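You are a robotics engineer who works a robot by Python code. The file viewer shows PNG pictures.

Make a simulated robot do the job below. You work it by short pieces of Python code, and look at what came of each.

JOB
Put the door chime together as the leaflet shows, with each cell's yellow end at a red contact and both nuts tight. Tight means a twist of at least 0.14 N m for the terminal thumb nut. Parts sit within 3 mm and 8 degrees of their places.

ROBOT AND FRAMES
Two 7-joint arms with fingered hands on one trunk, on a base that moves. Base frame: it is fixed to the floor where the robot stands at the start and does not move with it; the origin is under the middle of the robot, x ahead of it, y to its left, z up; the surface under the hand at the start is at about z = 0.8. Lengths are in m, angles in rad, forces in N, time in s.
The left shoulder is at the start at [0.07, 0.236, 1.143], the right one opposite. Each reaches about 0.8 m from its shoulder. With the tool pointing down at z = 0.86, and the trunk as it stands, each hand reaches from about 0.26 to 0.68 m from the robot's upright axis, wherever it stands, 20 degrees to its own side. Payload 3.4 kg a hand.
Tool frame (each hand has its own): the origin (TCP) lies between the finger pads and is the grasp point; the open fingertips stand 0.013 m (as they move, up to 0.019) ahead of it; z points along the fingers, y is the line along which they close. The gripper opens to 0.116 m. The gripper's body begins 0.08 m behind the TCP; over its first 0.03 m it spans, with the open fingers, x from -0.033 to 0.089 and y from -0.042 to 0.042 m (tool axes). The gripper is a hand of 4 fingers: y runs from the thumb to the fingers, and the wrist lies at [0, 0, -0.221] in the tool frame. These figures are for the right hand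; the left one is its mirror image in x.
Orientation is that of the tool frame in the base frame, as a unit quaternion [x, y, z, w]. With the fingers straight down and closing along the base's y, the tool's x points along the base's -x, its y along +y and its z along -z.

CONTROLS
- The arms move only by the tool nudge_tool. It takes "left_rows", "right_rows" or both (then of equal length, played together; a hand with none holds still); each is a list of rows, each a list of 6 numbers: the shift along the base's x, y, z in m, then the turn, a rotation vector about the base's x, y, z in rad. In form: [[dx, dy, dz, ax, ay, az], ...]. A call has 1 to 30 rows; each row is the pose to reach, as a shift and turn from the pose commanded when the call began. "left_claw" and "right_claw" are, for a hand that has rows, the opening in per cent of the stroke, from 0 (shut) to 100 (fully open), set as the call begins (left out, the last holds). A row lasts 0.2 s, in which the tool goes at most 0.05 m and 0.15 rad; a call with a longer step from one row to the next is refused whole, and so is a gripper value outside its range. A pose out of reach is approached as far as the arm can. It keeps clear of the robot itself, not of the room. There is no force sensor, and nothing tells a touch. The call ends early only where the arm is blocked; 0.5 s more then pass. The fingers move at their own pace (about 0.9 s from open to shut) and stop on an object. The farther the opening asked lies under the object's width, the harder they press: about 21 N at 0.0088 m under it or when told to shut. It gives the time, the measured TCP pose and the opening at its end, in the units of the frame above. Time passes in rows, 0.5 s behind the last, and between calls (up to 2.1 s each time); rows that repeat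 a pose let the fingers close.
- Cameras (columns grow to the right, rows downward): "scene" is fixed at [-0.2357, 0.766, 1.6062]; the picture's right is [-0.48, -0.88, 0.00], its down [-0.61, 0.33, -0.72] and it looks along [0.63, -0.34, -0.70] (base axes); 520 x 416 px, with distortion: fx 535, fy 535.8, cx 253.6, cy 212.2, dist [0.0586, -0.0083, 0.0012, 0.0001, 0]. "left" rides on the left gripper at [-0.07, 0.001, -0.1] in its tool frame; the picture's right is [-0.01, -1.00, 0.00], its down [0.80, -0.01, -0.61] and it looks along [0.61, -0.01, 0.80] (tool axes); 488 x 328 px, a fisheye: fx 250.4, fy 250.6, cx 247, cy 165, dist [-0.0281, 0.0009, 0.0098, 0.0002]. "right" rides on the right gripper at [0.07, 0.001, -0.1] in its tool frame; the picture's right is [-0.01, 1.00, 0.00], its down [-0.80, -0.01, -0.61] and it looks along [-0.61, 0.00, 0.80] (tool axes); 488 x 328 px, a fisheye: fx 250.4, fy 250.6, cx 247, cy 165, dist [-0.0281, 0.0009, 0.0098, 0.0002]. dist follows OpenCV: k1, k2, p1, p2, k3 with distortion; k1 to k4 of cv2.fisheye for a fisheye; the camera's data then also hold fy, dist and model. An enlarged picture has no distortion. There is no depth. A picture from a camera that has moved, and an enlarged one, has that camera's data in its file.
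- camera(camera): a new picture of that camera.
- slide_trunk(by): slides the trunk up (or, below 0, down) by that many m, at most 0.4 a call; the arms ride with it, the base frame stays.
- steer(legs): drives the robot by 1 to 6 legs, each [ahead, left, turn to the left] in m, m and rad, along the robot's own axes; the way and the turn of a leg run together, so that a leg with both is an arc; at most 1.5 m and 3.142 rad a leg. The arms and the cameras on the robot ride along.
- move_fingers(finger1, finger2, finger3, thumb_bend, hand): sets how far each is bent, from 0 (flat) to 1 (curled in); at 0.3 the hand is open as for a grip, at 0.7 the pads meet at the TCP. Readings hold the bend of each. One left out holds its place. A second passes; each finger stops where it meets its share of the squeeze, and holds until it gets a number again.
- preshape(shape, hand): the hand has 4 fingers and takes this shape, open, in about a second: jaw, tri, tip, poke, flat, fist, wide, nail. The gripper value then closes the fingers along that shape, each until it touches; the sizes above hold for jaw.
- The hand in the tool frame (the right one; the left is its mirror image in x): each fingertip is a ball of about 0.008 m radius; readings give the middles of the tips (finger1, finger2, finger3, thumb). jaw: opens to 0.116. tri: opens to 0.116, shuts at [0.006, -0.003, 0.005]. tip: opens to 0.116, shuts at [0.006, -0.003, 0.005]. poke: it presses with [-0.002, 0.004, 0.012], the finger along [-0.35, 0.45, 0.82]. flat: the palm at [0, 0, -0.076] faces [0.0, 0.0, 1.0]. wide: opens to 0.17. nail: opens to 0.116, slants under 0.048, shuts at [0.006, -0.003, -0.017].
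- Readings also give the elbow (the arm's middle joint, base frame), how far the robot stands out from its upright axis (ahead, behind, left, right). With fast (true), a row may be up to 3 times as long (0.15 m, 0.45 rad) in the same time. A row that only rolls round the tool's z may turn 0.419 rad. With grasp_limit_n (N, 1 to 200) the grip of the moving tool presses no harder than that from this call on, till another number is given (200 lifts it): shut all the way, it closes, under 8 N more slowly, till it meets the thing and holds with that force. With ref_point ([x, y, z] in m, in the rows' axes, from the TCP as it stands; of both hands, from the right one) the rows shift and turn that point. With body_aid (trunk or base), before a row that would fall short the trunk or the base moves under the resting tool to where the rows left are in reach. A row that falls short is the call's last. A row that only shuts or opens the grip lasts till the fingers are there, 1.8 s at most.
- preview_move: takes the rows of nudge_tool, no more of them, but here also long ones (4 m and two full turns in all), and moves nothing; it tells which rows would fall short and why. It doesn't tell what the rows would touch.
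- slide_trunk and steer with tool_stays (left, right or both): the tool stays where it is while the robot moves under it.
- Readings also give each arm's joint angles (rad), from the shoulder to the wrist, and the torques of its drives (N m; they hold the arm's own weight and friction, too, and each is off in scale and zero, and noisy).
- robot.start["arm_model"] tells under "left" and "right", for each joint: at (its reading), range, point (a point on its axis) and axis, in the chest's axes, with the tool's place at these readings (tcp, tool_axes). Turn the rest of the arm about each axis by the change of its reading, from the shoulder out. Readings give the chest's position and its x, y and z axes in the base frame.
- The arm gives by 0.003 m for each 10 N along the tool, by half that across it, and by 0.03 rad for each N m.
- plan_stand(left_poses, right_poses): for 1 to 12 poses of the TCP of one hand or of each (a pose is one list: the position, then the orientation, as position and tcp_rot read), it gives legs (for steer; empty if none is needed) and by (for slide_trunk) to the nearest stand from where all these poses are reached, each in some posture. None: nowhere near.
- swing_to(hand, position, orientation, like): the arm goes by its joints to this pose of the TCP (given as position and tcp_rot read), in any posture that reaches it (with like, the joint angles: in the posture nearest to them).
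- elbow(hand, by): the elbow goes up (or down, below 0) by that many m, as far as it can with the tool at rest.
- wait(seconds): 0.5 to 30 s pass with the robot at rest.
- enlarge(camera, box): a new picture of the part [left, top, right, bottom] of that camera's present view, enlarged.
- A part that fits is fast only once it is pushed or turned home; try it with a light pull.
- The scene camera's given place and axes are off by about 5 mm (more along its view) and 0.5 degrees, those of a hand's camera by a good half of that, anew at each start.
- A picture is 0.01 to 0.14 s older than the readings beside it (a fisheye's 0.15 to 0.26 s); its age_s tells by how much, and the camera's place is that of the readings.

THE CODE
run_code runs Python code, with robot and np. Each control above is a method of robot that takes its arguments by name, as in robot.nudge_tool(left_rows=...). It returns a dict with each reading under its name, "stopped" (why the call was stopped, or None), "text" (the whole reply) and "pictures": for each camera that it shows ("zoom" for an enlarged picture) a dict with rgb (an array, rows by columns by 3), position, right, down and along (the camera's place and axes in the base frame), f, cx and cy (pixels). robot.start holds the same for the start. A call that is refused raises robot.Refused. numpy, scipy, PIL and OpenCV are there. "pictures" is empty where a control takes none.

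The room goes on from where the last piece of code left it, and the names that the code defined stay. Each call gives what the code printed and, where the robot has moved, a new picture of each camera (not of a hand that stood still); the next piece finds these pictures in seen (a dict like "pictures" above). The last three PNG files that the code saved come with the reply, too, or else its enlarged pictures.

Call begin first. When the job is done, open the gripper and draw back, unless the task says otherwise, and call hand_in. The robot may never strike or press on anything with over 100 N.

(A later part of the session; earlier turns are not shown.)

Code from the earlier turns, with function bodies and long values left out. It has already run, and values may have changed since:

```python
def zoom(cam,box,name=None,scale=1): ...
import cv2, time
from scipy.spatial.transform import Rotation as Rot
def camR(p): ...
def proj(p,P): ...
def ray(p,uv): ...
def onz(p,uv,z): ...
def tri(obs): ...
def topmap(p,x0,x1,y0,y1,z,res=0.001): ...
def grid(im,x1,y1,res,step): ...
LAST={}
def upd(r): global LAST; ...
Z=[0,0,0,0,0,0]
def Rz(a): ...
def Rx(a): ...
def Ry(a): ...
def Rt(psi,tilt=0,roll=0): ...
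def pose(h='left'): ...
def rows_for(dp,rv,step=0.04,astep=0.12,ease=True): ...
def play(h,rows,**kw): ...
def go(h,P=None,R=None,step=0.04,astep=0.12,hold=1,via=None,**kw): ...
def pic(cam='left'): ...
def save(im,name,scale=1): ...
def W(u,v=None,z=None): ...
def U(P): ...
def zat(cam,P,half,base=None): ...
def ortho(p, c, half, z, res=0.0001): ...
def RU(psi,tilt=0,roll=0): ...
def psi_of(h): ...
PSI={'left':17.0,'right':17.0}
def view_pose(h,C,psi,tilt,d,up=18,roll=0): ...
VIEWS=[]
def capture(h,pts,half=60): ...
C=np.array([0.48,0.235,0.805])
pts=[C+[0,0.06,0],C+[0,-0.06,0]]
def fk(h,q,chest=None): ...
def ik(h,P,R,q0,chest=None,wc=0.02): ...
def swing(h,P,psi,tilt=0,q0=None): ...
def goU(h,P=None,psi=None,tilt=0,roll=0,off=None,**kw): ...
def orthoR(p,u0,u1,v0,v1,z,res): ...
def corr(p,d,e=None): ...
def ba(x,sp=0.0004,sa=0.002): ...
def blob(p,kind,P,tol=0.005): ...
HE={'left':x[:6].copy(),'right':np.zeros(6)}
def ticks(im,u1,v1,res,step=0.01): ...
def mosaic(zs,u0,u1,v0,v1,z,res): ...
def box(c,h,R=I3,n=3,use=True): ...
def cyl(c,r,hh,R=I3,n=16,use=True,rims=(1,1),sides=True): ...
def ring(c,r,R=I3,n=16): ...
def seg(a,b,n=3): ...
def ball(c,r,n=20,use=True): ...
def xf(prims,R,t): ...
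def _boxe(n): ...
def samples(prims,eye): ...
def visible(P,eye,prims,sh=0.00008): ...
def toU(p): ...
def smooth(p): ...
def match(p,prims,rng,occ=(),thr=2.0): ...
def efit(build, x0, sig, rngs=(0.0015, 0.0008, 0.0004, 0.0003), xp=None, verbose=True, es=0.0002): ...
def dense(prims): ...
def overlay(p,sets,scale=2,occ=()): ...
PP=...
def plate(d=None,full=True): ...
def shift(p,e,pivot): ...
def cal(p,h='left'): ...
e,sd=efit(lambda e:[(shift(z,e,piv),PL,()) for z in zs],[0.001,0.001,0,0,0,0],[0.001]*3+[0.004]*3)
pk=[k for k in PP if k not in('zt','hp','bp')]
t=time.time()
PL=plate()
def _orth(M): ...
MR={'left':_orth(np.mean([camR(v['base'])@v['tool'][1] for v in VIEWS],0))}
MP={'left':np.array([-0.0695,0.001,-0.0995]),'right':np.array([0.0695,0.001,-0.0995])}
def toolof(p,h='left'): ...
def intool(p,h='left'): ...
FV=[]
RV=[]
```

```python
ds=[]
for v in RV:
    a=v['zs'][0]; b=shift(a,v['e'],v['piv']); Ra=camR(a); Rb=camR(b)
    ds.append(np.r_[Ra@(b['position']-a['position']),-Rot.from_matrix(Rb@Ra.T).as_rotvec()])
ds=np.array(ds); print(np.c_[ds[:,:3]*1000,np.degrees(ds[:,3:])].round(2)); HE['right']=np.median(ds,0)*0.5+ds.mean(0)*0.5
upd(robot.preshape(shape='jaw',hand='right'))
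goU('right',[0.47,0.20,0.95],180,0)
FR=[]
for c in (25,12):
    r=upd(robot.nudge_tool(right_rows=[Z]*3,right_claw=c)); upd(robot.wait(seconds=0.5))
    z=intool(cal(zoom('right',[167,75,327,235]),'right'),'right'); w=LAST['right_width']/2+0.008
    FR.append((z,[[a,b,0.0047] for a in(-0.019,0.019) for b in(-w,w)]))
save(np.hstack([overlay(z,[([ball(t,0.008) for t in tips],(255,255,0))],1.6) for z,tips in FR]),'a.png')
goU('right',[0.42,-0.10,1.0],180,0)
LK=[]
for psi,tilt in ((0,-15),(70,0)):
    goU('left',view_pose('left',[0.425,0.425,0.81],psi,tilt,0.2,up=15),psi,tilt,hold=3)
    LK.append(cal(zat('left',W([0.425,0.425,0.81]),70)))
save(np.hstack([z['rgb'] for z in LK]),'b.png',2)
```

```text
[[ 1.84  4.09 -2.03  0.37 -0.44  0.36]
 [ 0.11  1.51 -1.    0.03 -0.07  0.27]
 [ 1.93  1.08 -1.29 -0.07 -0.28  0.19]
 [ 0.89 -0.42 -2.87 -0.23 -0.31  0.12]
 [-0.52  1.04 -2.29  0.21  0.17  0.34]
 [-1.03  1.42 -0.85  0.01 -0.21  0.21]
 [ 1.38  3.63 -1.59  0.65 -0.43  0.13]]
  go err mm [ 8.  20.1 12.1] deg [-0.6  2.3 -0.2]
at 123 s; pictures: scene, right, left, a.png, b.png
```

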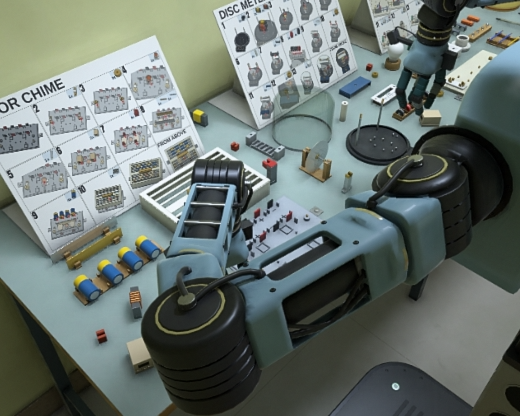

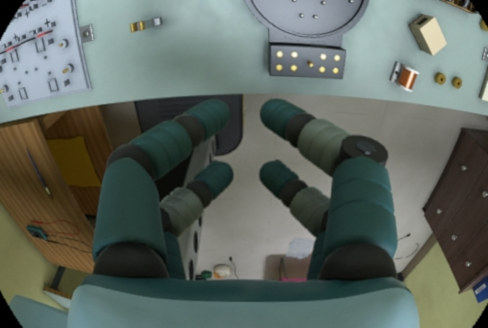

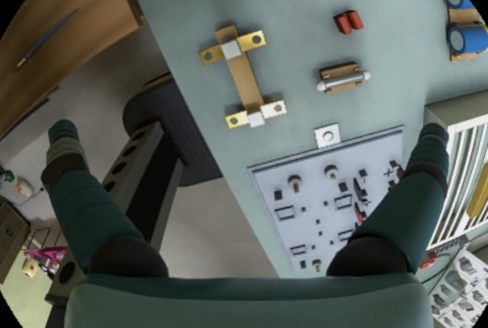

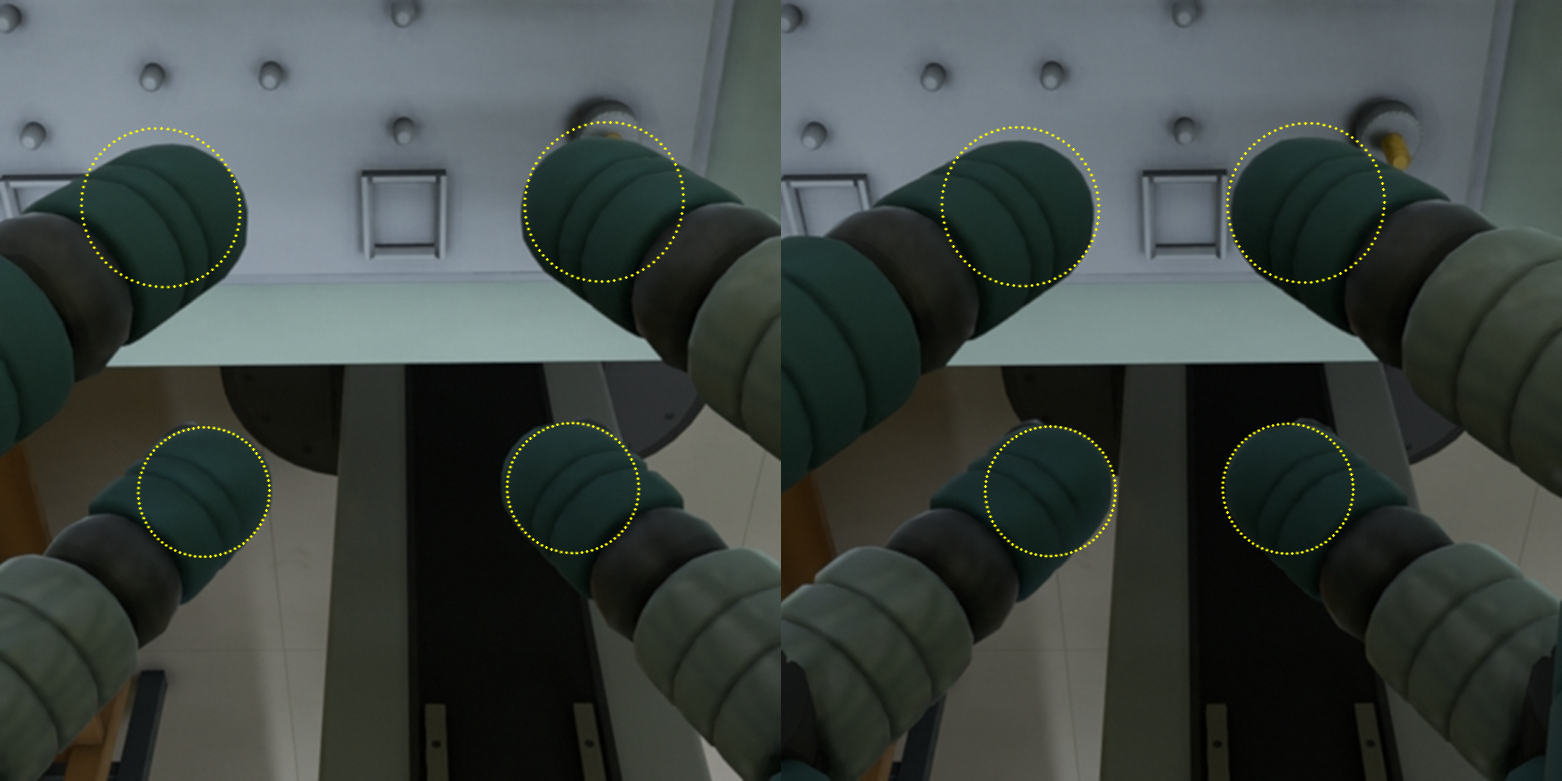

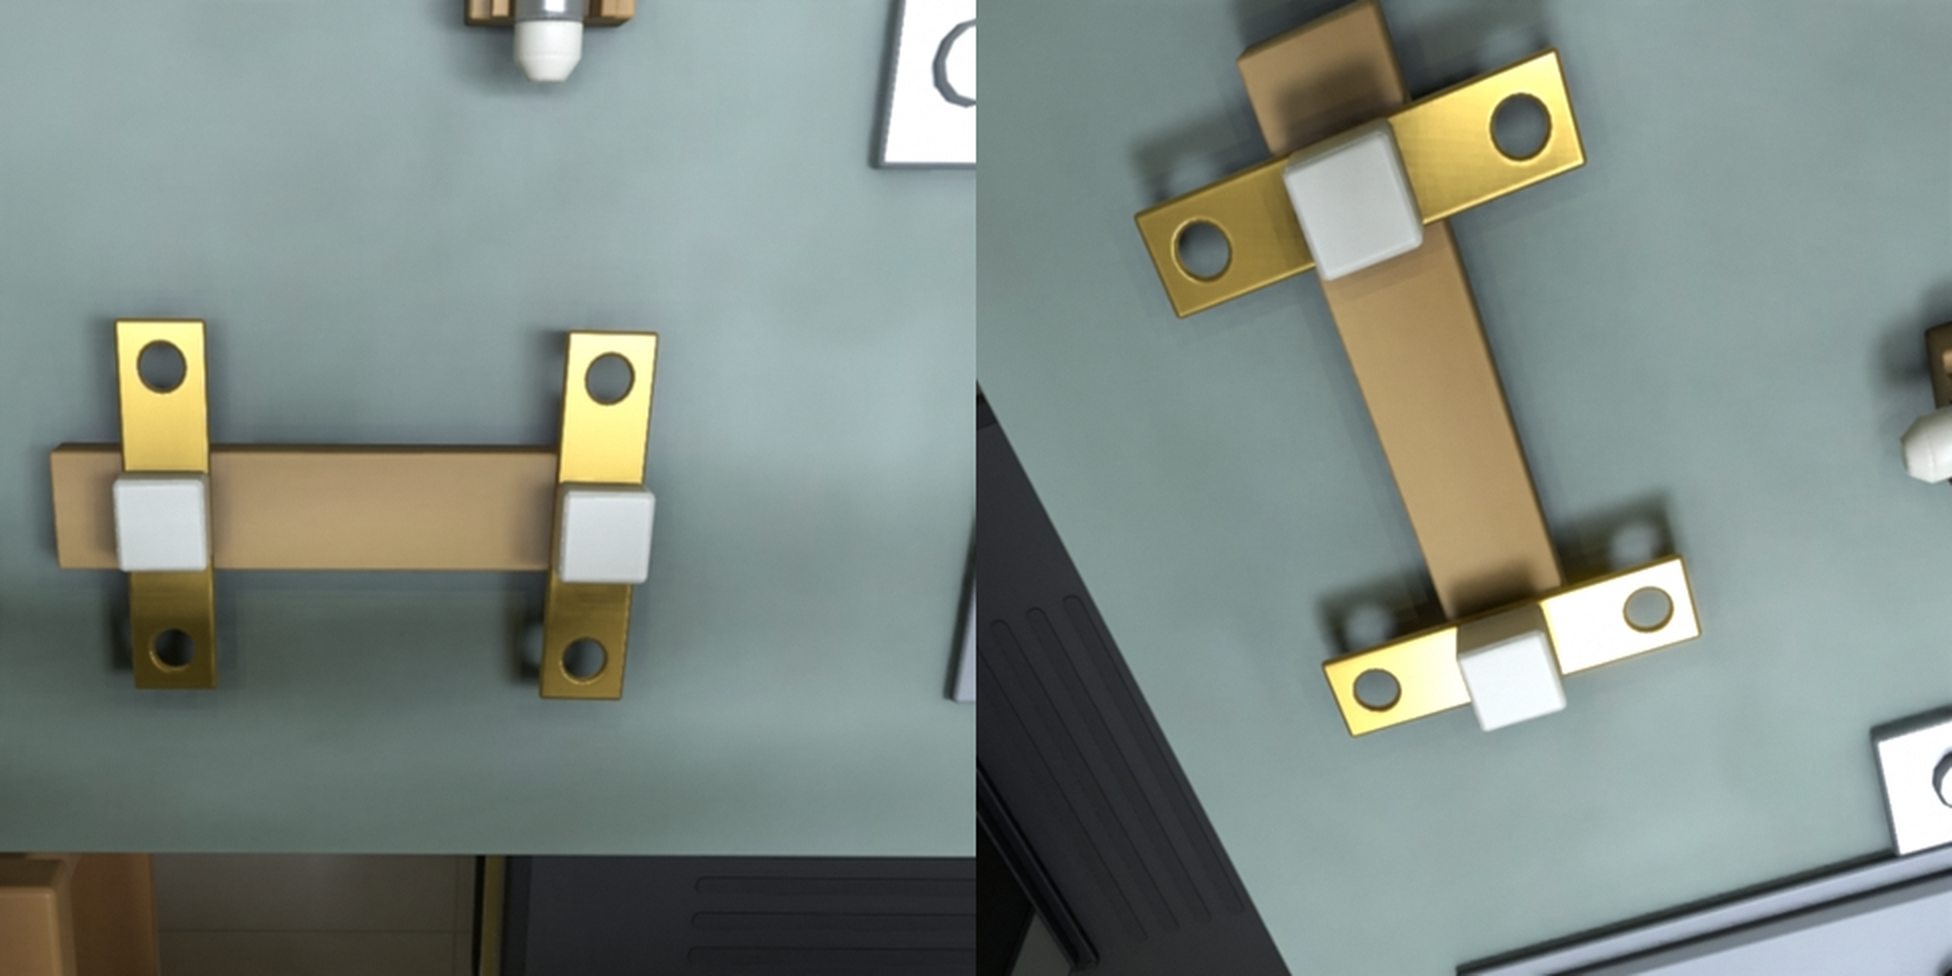

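```python
print(U(pose('right')[0]),LAST['right_joint angles'],U(pose('left')[0]),LAST['left_joint angles'])
def T2(zs,*pts,s=2,w=488):
    obs=[]
    for k,(z,q) in enumerate(zip(zs,pts)):
        if q is not None: obs.append((z,((q[0]+0.5)/s-0.5-k*w,(q[1]+0.5)/s-0.5)))
    X,r=tri(obs); print((X*1000).round(1),[a.tolist() for a in r]); return X
for a,b in [((161,366),(1520,126)),((172,648),(1202,249)),((160,524),(1353,202)),((609,378),(1648,608)),((584,658),(1377,689)),((607,536),(1513,680)),((116,320),(1558,47)),((205,319),(1587,162)),((52,451),(1378,0))]: T2(LK,a,b)
```

```text
[ 0.4204 -0.1018  1.0024] [1.758, 1.326, -1.679, 2.424, -1.485, 1.585, -0.476] [0.4269 0.4313 0.8932] [1.204, 1.47, -1.524, 2.323, -1.815, 1.365, 0.538]
[445.6 466.1 810.1] [[0.2, 0.7], [0.7, -0.6]]
[407.8 466.4 810.8] [[0.2, 1.0], [1.0, -0.7]]
[426.6 466.4 817.7] [[0.2, 0.7], [0.7, -0.5]]
[444.3 407.5 811. ] [[0.1, 0.8], [0.6, -0.4]]
[406.6 408.2 810.9] [[0.1, 1.0], [0.9, -0.6]]
[425.5 407.7 819.6] [[0.1, 0.8], [0.6, -0.4]]
[451.4 471.8 810. ] [[-0.1, -0.2], [-0.2, 0.2]]
[451.4 460.2 809.6] [[0.1, 0.4], [0.4, -0.3]]
[434.7 481.8 807.8] [[-0.2, -0.5], [-0.5, 0.4]]
at 123 s; pictures: none, as the robot has not moved
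```

```python
for psi,tilt in ((0,20),(150,10)):
    goU('left',view_pose('left',[0.425,0.435,0.81],psi,tilt,0.19,up=5),psi,tilt,hold=3)
    LK.append(cal(zat('left',W([0.425,0.435,0.81]),65)))
LD=dict(L=25,w=5.8,t=1.4,rh=3.2,bw=5.9,bl=5.9,bh=8)
def link(d=None):
    d={k:v/1000 for k,v in (d or LD).items()}
    return [box([0,0,d['t']/2],[d['L'],d['w'],d['t']/2],n=6),box([0,0,d['t']+d['bh']/2],[d['bl'],d['bw'],d['bh']/2],n=4)]+[ring([s*0.019,0,d['t']],d['rh']) for s in(-1,1)]
def place(prims,x): return xf(prims,Rz(np.degrees(x[3])),np.array(x[:3]))
def pivot(z): return z['position']+0.122*np.array(z['along'])
def multifit(zs,model,x0,sig,rngs=(0.002,0.0015,0.001,0.0005,0.0003,0.0003),sp=0.0008,sa=0.003):
    n=len(x0)
    def b(x):
        m=model(x[:n]); return [(shift(z,x[n+6*i:n+6*i+6],pivot(z)),m,()) for i,z in enumerate(zs)]
    x,sd=efit(b,np.r_[x0,np.zeros(6*len(zs))],np.r_[sig,([sp]*3+[sa]*3)*len(zs)],rngs)
    return x[:n],sd[:n],[q[0] for q in b(x)]
lk=list(LD)
def m(x):
    l=link(dict(zip(lk,x[7:14]))); return place(l,[x[0],x[1],x[2],x[3]])+place(l,[x[4],x[5],x[2],x[6]])+[box([x[14],x[15],(x[2]+x[18])/2],[x[16],x[17],(x[2]-x[18])/2],n=8)]
xx,sd,zz=multifit(LK,m,[0.4266,0.4663,0.809,0,0.4255,0.4078,0]+[LD[k] for k in lk]+[0.4265,0.442,0.008,0.04,0.8],[0.002,0.002,0.002,0.03,0.002,0.002,0.03]+[0.7]*7+[0.002]*5)
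print(xx,sd); LD=dict(zip(lk,xx[7:14])); LINKX=xx
save(np.vstack([np.hstack([overlay(z,[(m(xx),(255,0,0))],1.8) for z in zz[k:k+2]]) for k in(0,2)]),'a.png')
```

```text
efit n 994 med mm 0.073
[ 0.4266  0.4663  0.8089 -0.0031  0.4252  0.4076 -0.0189 24.4945  5.9103  1.7475  3.2645  5.8601  5.984   8.7163  0.4266  0.4421  0.0078  0.0401  0.8001] [0.0004 0.0004 0.0005 0.0018 0.0004 0.0004 0.0019 0.0414 0.026  0.0728 0.021  0.0278 0.0367 0.074  0.0004 0.0014 0.     0.0014 0.0005]
at 132 s; pictures: scene, left, a.png
```

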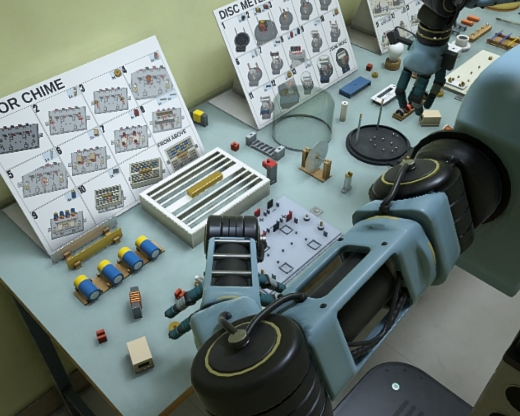

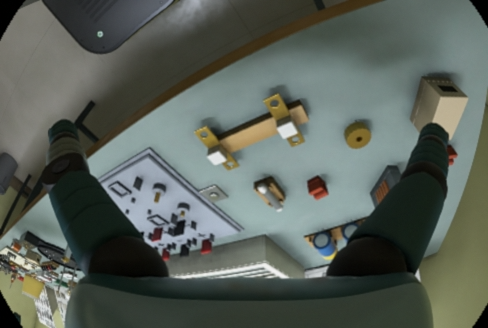

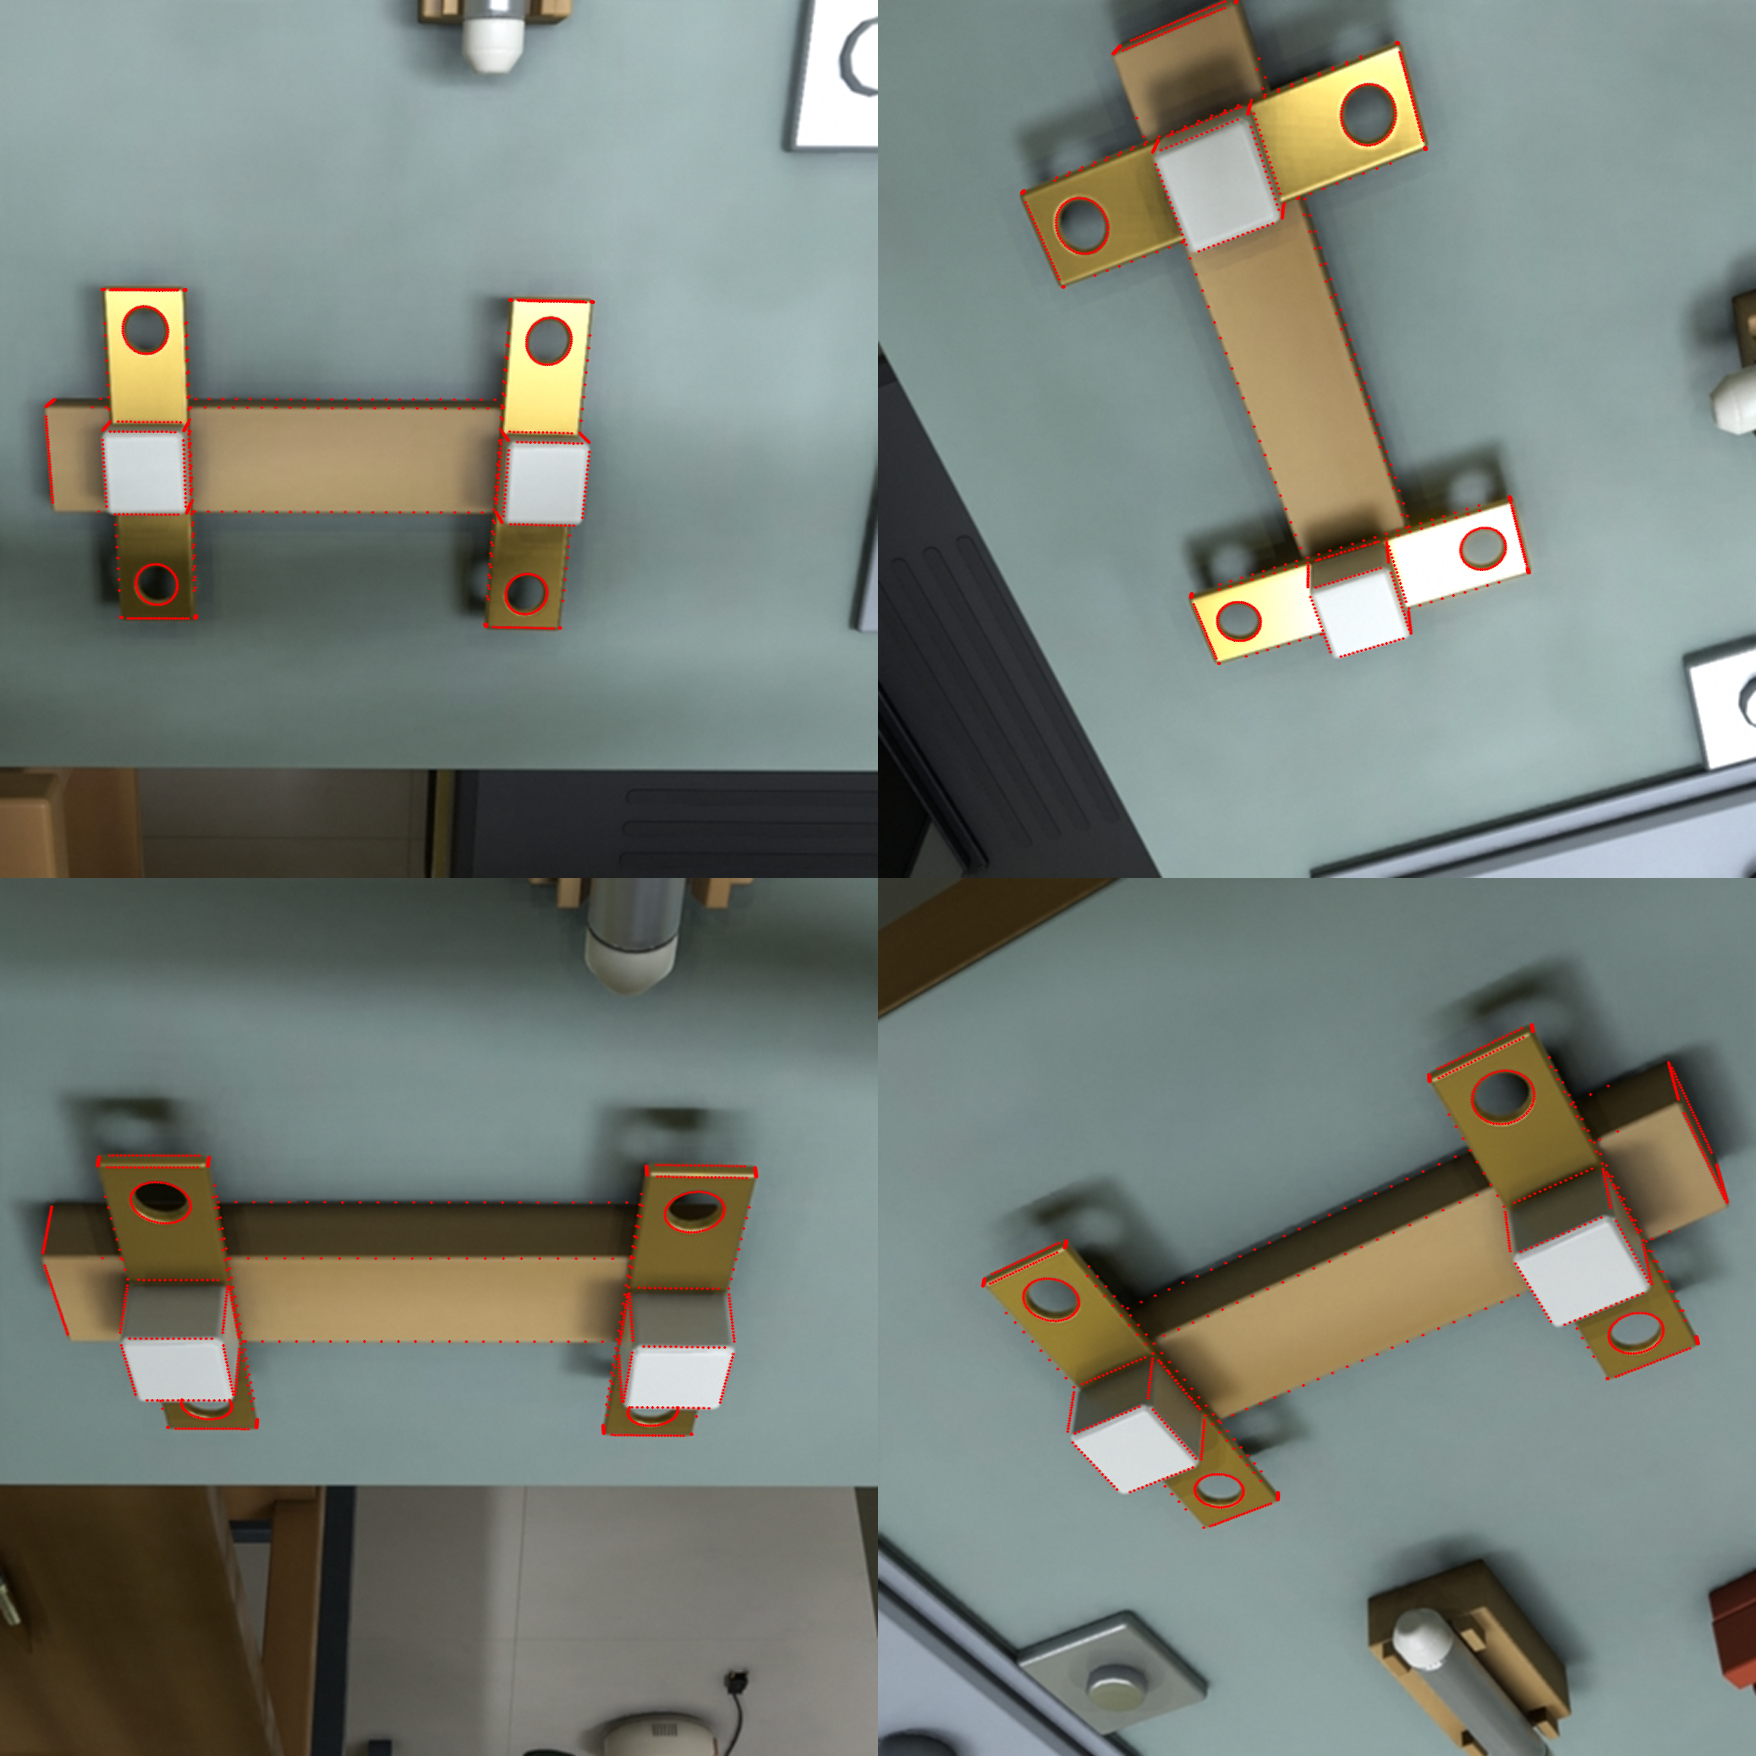

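```python
goU('left',[0.45,0.40,0.93],0,0)
upd(robot.preshape(shape='jaw',hand='left'))
ims=[]
for n,f in ((0.6,0.0),(0.6,0.15),(0.62,0.72),(0.64,0.85),(0.66,1.0)):
    r=upd(robot.move_fingers(finger1=n,thumb_bend=n,finger2=f,finger3=f,hand='left')); upd(robot.wait(seconds=0.5))
    print(n,f,LAST['left_width'],LAST['left_bend'],LAST['left_fingertips']); ims.append(pic()['rgb'])
r=upd(robot.move_fingers(finger1=0.6,thumb_bend=0.6,finger2=0,finger3=0,hand='left')); upd(robot.wait(seconds=0.5))
r=upd(robot.nudge_tool(left_rows=[Z]*2)); print(LAST['left_width'],LAST['left_bend'],LAST['left_fingertips']); ims.append(pic()['rgb'])
save(np.vstack([np.hstack(ims[:3]),np.hstack(ims[3:])]),'a.png')
```

```text
0.6 0.0 0.0369 [0.55, 0.0, 0.01, 0.6] [[-0.0195, 0.0295, 0.0076], [0.0196, 0.0928, -0.0123], [0.0196, -0.0905, -0.0118], [-0.0189, -0.0224, 0.0051]]
0.6 0.15 0.0311 [0.59, 0.15, 0.15, 0.6] [[-0.0185, 0.0231, 0.0043], [0.0193, 0.0801, -0.0026], [0.0192, -0.0799, -0.0029], [-0.0189, -0.0224, 0.0051]]
0.62 0.72 0.0246 [0.62, 0.61, 0.62, 0.62] [[-0.0191, 0.0203, 0.0053], [0.0188, 0.0183, 0.0106], [0.0187, -0.0183, 0.0098], [-0.0188, -0.02, 0.0039]]
0.64 0.85 0.0189 [0.64, 0.71, 0.71, 0.63] [[-0.0192, 0.0165, 0.0044], [0.0189, 0.0058, 0.0054], [0.0192, -0.006, 0.0043], [-0.0198, -0.0175, 0.004]]
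0.66 1.0 0.0129 [0.66, 0.71, 0.71, 0.65] [[-0.0189, 0.0141, 0.0052], [0.0191, 0.0062, 0.0037], [0.0189, -0.0054, 0.0041], [-0.0192, -0.0144, 0.0043]]
0.0299 [0.6, 0.06, 0.06, 0.59] [[-0.0187, 0.0215, 0.0051], [0.0187, 0.0874, -0.0083], [0.0192, -0.0864, -0.0087], [-0.0192, -0.024, 0.0044]]
at 149 s; pictures: scene, left, a.png
```

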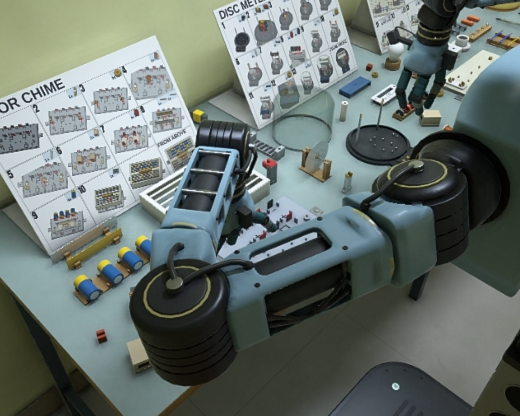

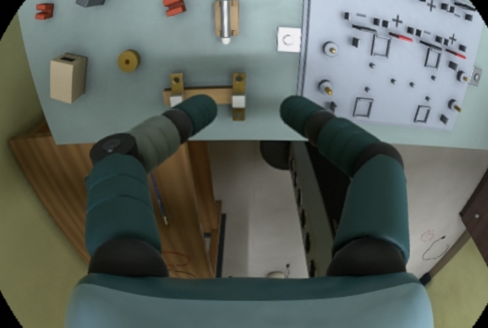

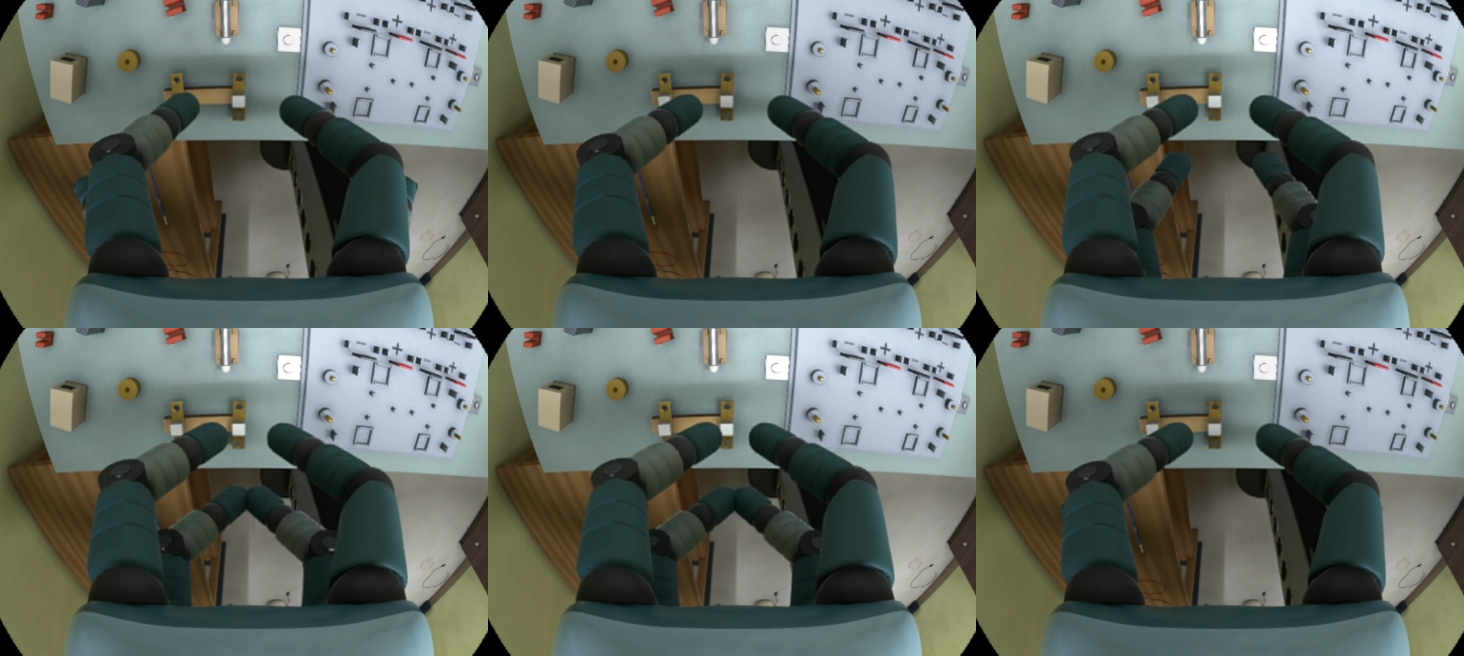

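```python
def fing(h,near=None,far=None,wait=1.0):
    kw={}
    if near is not None: kw.update(finger1=float(near),thumb_bend=float(near))
    if far is not None: kw.update(finger2=float(far),finger3=float(far))
    r=upd(robot.move_fingers(hand=h,**kw))
    if wait: r=upd(robot.wait(seconds=wait))
    return r
def fstate(h): print('w',LAST[h+'_width'],LAST[h+'_bend'],(np.array(LAST[h+'_fingertips'])*1000).round(1).tolist())
goU('left',[0.45,0.30,0.90],90,0)
upd(robot.preshape(shape='wide',hand='right'))
goU('right',[0.45,0.10,0.97],90,-25,right_claw=100)
ims=[]
def side(): 
    z=cal(zat('right',pose('left')[0]+[0,0,0.03],80),'right'); ims.append(z); 
fing('left',0.65,0.65,2); fstate('left'); side()
fing('left',None,0,2); fstate('left'); side()
upd(robot.move_fingers(hand='left',finger2=1.0)); upd(robot.wait(seconds=3)); fstate('left'); side()
upd(robot.move_fingers(hand='left',finger3=1.0)); upd(robot.wait(seconds=3)); fstate('left'); side()
save(np.vstack([np.hstack([z['rgb'] for z in ims[k:k+2]]) for k in(0,2)]),'a.png',1.5)
```

```text
w 0.0157 [0.65, 0.64, 0.58, 0.64] [[-19.4, 14.7, 4.9], [19.1, 16.4, 4.9], [18.8, -23.8, 8.8], [-18.5, -16.1, 3.6]]
w 0.0157 [0.65, 0.01, 0.0, 0.64] [[-19.4, 14.7, 4.9], [18.5, 90.5, -10.9], [19.5, -91.5, -10.8], [-18.5, -16.1, 3.6]]
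w 0.0157 [0.65, 0.87, 0.0, 0.64] [[-19.4, 14.7, 4.9], [19.5, -18.4, -14.9], [19.5, -91.5, -10.8], [-18.5, -16.1, 3.6]]
w 0.0157 [0.65, 0.99, 0.8, 0.64] [[-19.4, 14.7, 4.9], [19.0, -18.1, -42.2], [19.8, 8.6, -8.2], [-18.5, -16.1, 3.6]]
at 172 s; pictures: scene, right, left, a.png
```

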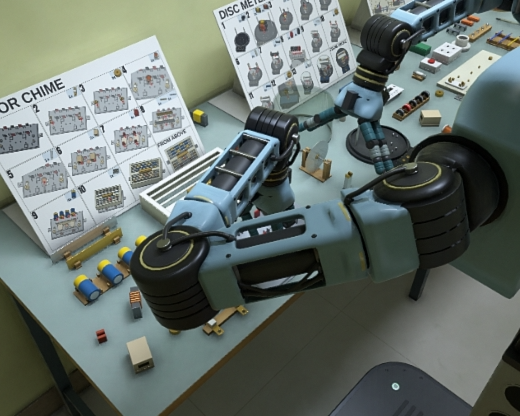

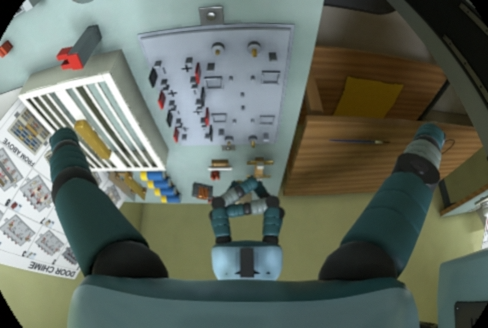

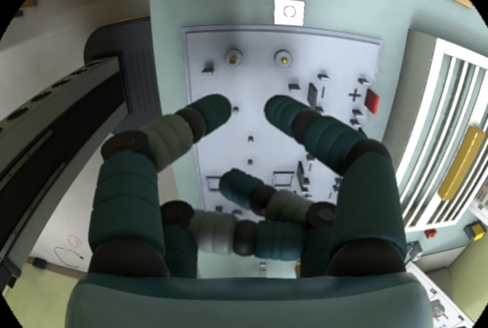

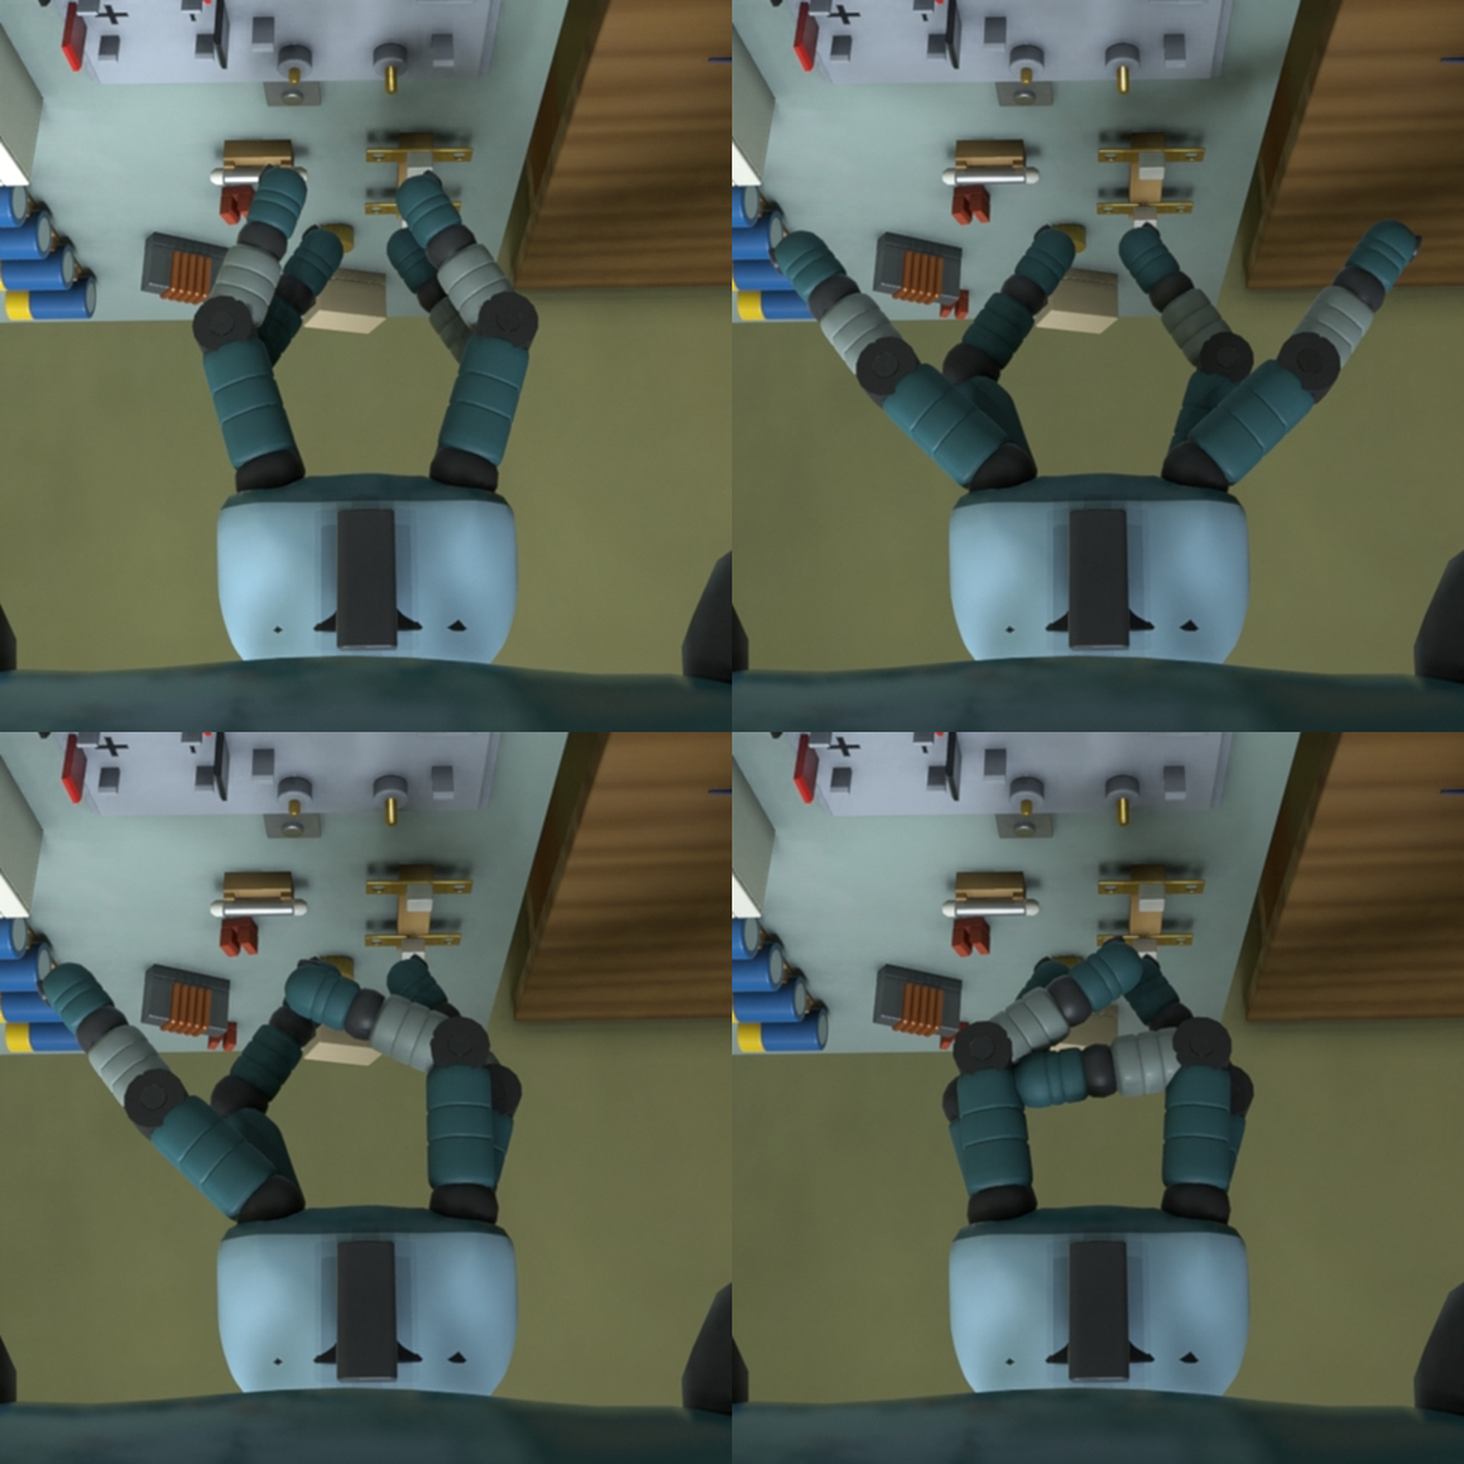

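```python
upd(robot.wait(seconds=3)); fstate('left')
def axisR(d):
    d=d/np.linalg.norm(d); a=np.cross(d,[0.31,0.52,0.8]); a/=np.linalg.norm(a); return np.c_[a,np.cross(d,a),d]
def capsule(a,b,r): return [cyl((a+b)/2,r,np.linalg.norm(b-a)/2,axisR(b-a),use=False),ball(a,r,use=False),ball(b,r,use=False)]
def fingers(h,tips=None,pad=0.001):
    L=[]
    for i,t in enumerate(np.array(LAST[h+'_fingertips']) if tips is None else tips):
        s=1 if i<2 else -1; t=np.array(t,float); t[0]=np.sign(t[0])*0.019
        b=np.array([t[0],s*0.030,-0.085]); d=t-b; D=np.linalg.norm(d); hh=np.sqrt(max(0.05**2-D*D/4,0)); n=np.array([0,d[2],-d[1]])/D*s
        k=(b+t)/2+n*hh; L+=capsule(b,k,0.010+pad)+capsule(k,t,0.008+pad)+capsule(k,(k+t)/2,0.009+pad)
    return L
def nominal(h):
    t,R=pose(h); M=MR[h]@R.T
    return dict(position=t+R@MP[h],right=M[0],down=M[1],along=M[2],f=250.4,fy=250.6,cx=247.,cy=165.,dist=np.array([-0.0281,0.0009,0.0098,0.0002]),model='fisheye',rgb=np.zeros((328,488,3),np.uint8))
NEAR={'left':np.array([-0.019,0,0.0047]),'right':np.array([0.019,0,0.0047])}
def look(h,P=None,halves=(100,50),wait=0.5):
    if wait: upd(robot.wait(seconds=wait))
    t,R=pose(h); Pw=t+R@NEAR[h] if P is None else W(P); b=corr(nominal(h),HE[h])
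    return [cal(zat(h,Pw,hf,b),h) for hf in halves]
def locate(h,zs,world,extra=(),rngs=(0.003,0.002,0.001,0.0005,0.0003),sp=0.001,sa=0.005,e0=None,verbose=True):
    piv=pivot(zs[0]); F=fingers(h)+list(extra)
    def b(e):
        q=[shift(z,e,piv) for z in zs]; t,R=toolof(q[0],h); oc=xf(F,R,t); return [(z,world,oc) for z in q]
    e,sd=efit(b,np.zeros(6) if e0 is None else e0,[sp]*3+[sa]*3,rngs,xp=np.zeros(6),verbose=verbose)
    if verbose: print('  cam shift mm',(e[:3]*1000).round(1),'deg',np.degrees(e[3:]).round(2),'sd',(sd[:3]*1000).round(2))
    q=[shift(z,e,piv) for z in zs]; t,R=toolof(q[0],h); return q,t,R
def rel(h,dP=(0,0,0),rv=(0,0,0),step=0.02,astep=0.1,hold=1,ref=None,**kw):
    rows=rows_for(W(np.array(dP,float)),W(np.array(rv,float)),step,astep); rows+=[rows[-1]]*hold
    if ref is not None: kw['ref_point']=[float(a) for a in W(ref)]
    return play(h,rows,**kw)
def correct(h,t,R,Pt,Rt_,off,**kw):
    # true tool pose (t,R) in table axes -> tool point off at Pt with orientation Rt_
    t2=np.array(Pt)-Rt_@off; rv=Rot.from_matrix(Rt_@R.T).as_rotvec()
    print('  move mm',((np.array(Pt)-(t+R@off))*1000).round(2),'deg',np.degrees(rv).round(2))
    return rel(h,t2-t,rv,**kw)
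def show(h,zs,sets,name='a.png',scale=1.9):
    t,R=toolof(zs[0],h); oc=xf(fingers(h,pad=0),R,t)
    save(np.hstack([overlay(z,sets,scale,oc) for z in zs]),name)
goU('right',[0.42,-0.10,1.0],150,0)
L1=[LINKX[4],LINKX[5],LINKX[2],LINKX[6]]; L2=list(LINKX[:4])
REST=[box([LINKX[14],LINKX[15],0.8045],[LINKX[16],LINKX[17],0.0044],n=8)]
goU('left',[L1[0],L1[1],0.845],np.degrees(L1[3]),5,off=NEAR['left'],hold=2)
fing('left',0.63); fstate('left')
world=place(link(),L1)+place(link(),L2)+REST
zs=look('left',[L1[0],L1[1],0.815]); zs,t,R=locate('left',zs,world); print(t+R@NEAR['left'])
show('left',zs,[(world,(255,0,0)),(xf([ball(q,0.008) for q in LAST['left_fingertips']],R,t),(255,255,0))])
```

```text
w 0.0157 [0.65, 1.0, 0.86, 0.64] [[-19.4, 14.7, 4.9], [19.3, -18.8, -44.4], [19.5, 13.3, -20.6], [-18.5, -16.1, 3.6]]
w 0.0215 [0.63, 1.0, 0.86, 0.62] [[-19.8, 18.3, 5.0], [19.3, -18.8, -44.4], [19.5, 13.3, -20.6], [-19.3, -17.4, 4.0]]
efit n 329 med mm 0.090
  cam shift mm [-0.6  0.4 -0.1] deg [ 0.04 -0.19  0.08] sd [0.12 0.11 0.14]
[0.4235 0.409  0.8443]
at 184 s; pictures: scene, right, left, a.png
```

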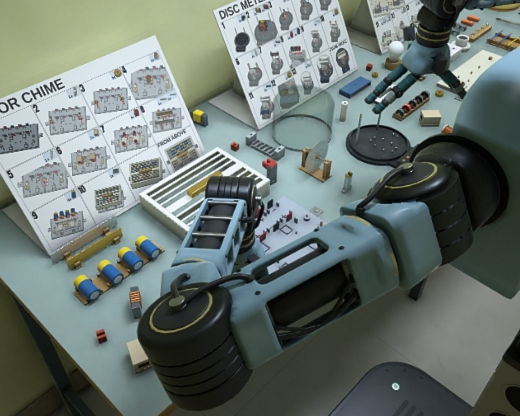

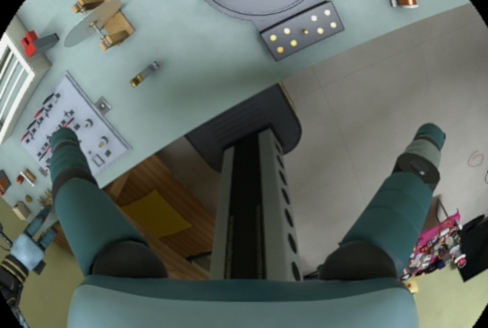

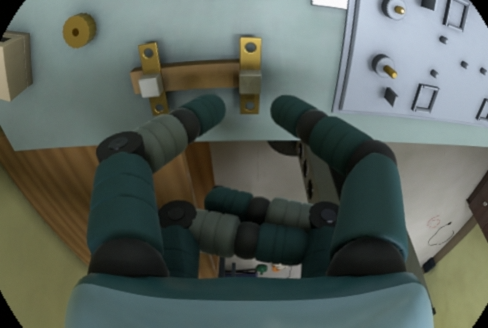

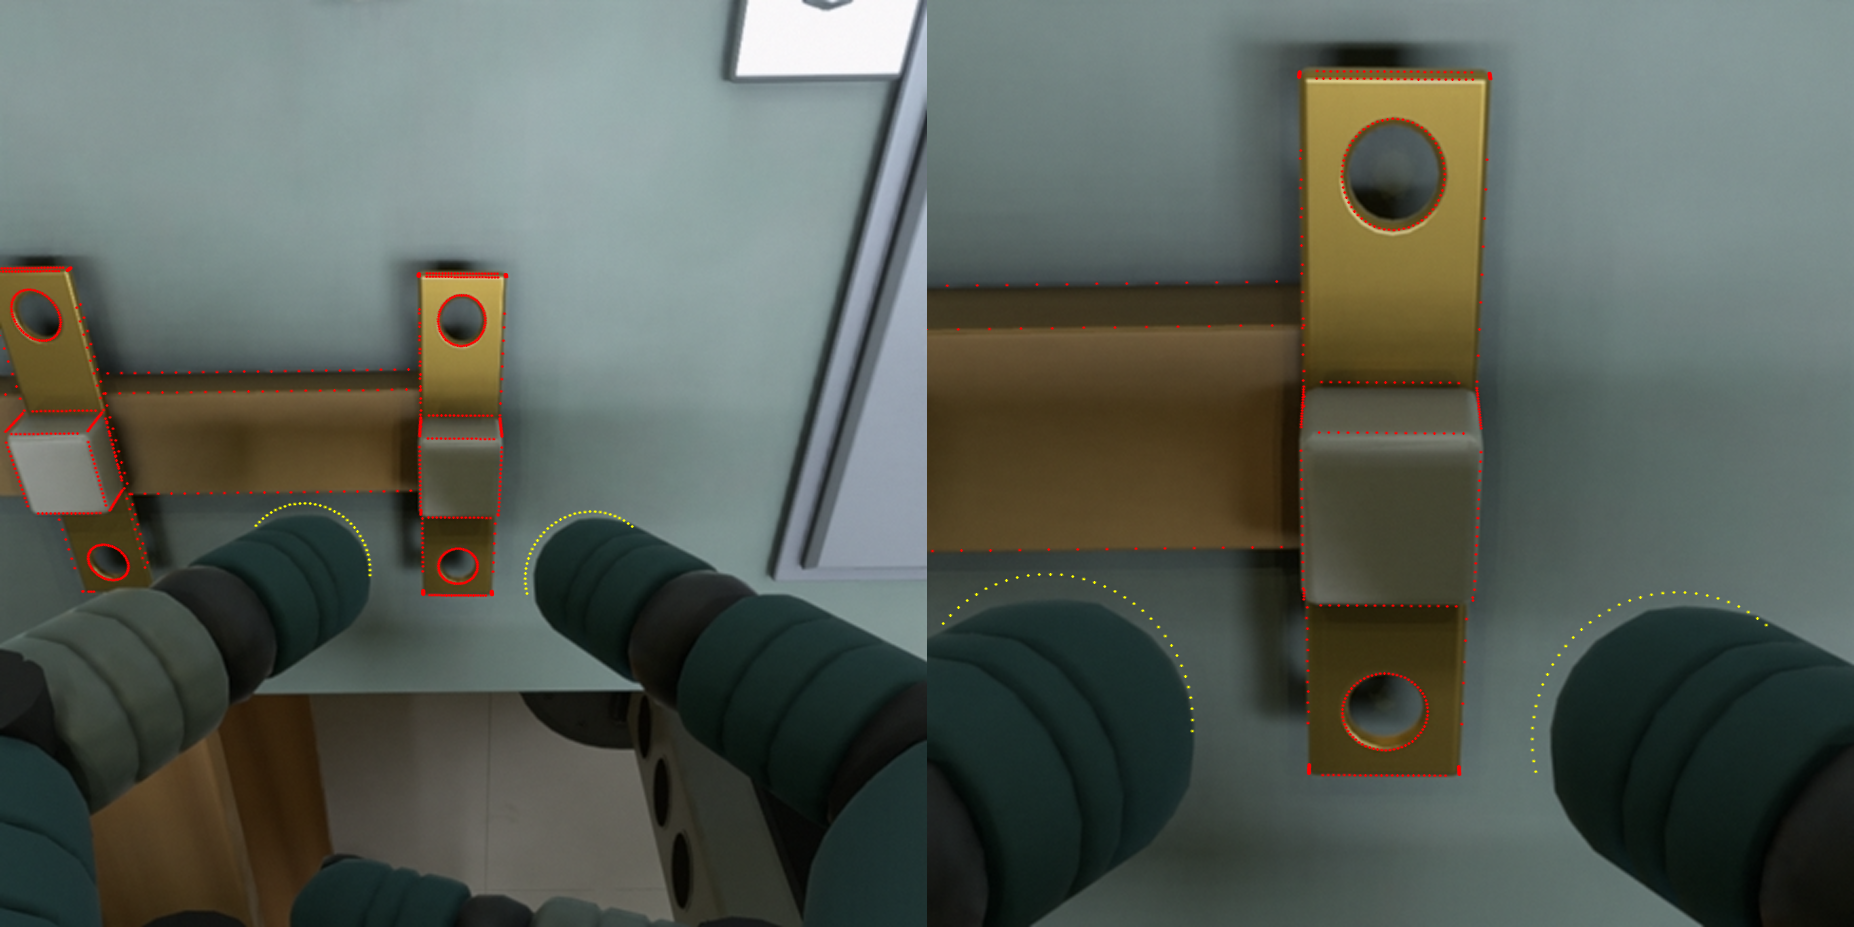

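```python
def RUU(psi,tilt=0,roll=0): return Rt(psi,tilt,roll)
Rg=RUU(np.degrees(L1[3]),5)
correct('left',t,R,[L1[0],L1[1],0.8215],Rg,NEAR['left'],step=0.01)
for i in range(2):
    zs=look('left',[L1[0],L1[1],0.815]); zs,t,R=locate('left',zs,world,verbose=False); print(t+R@NEAR['left'],U(pose('left')[0]+pose('left')[1]@NEAR['left']))
    if i==0: correct('left',t,R,[L1[0],L1[1],0.8195],Rg,NEAR['left'])
for i in range(4):
    rel('left',[0,0,-0.0008])
    zs=look('left',[L1[0],L1[1],0.815]); zs,t,R=locate('left',zs,world,verbose=False); print(t+R@NEAR['left'],U(pose('left')[0]+pose('left')[1]@NEAR['left']),LAST['left_joint torques'][:4]); fstate('left')
show('left',zs,[(world,(255,0,0))])
```

```text
move mm [  1.76  -1.38 -22.83] deg [ 0.05  0.04 -0.15]
[0.4252 0.4071 0.8215] [0.4265 0.4077 0.8222]
  move mm [ 0.03  0.53 -1.96] deg [ 0.08  0.02 -0.17]
[0.4261 0.4079 0.8194] [0.4272 0.4076 0.8199]
[0.4261 0.4079 0.8194] [0.4273 0.4076 0.82  ] [5.41, 3.62, 4.58, 2.94]
w 0.0215 [0.63, 1.0, 0.86, 0.62] [[-19.8, 18.3, 5.0], [19.3, -18.8, -44.4], [19.5, 13.3, -20.6], [-19.3, -17.4, 4.0]]
[0.4263 0.4074 0.8181] [0.4279 0.4079 0.8186] [5.06, 3.32, 4.34, 2.5]
w 0.0215 [0.63, 1.0, 0.86, 0.62] [[-19.8, 18.3, 5.0], [19.3, -18.8, -44.4], [19.5, 13.3, -20.6], [-19.3, -17.4, 4.0]]
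[0.4265 0.4078 0.8179] [0.4281 0.4068 0.8188] [5.39, 4.32, 4.15, 2.56]
w 0.0229 [0.62, 1.0, 0.86, 0.62] [[-19.5, 18.7, 5.1], [19.3, -18.8, -44.4], [19.5, 13.3, -20.6], [-19.3, -17.4, 4.0]]
[0.4269 0.4078 0.8172] [0.4283 0.4078 0.8188] [4.47, 3.68, 3.5, 2.71]
w 0.0209 [0.64, 1.0, 0.86, 0.62] [[-19.2, 17.1, 4.2], [19.3, -18.8, -44.4], [19.5, 13.3, -20.6], [-19.3, -17.4, 4.0]]
at 191 s; pictures: scene, left, a.png
```

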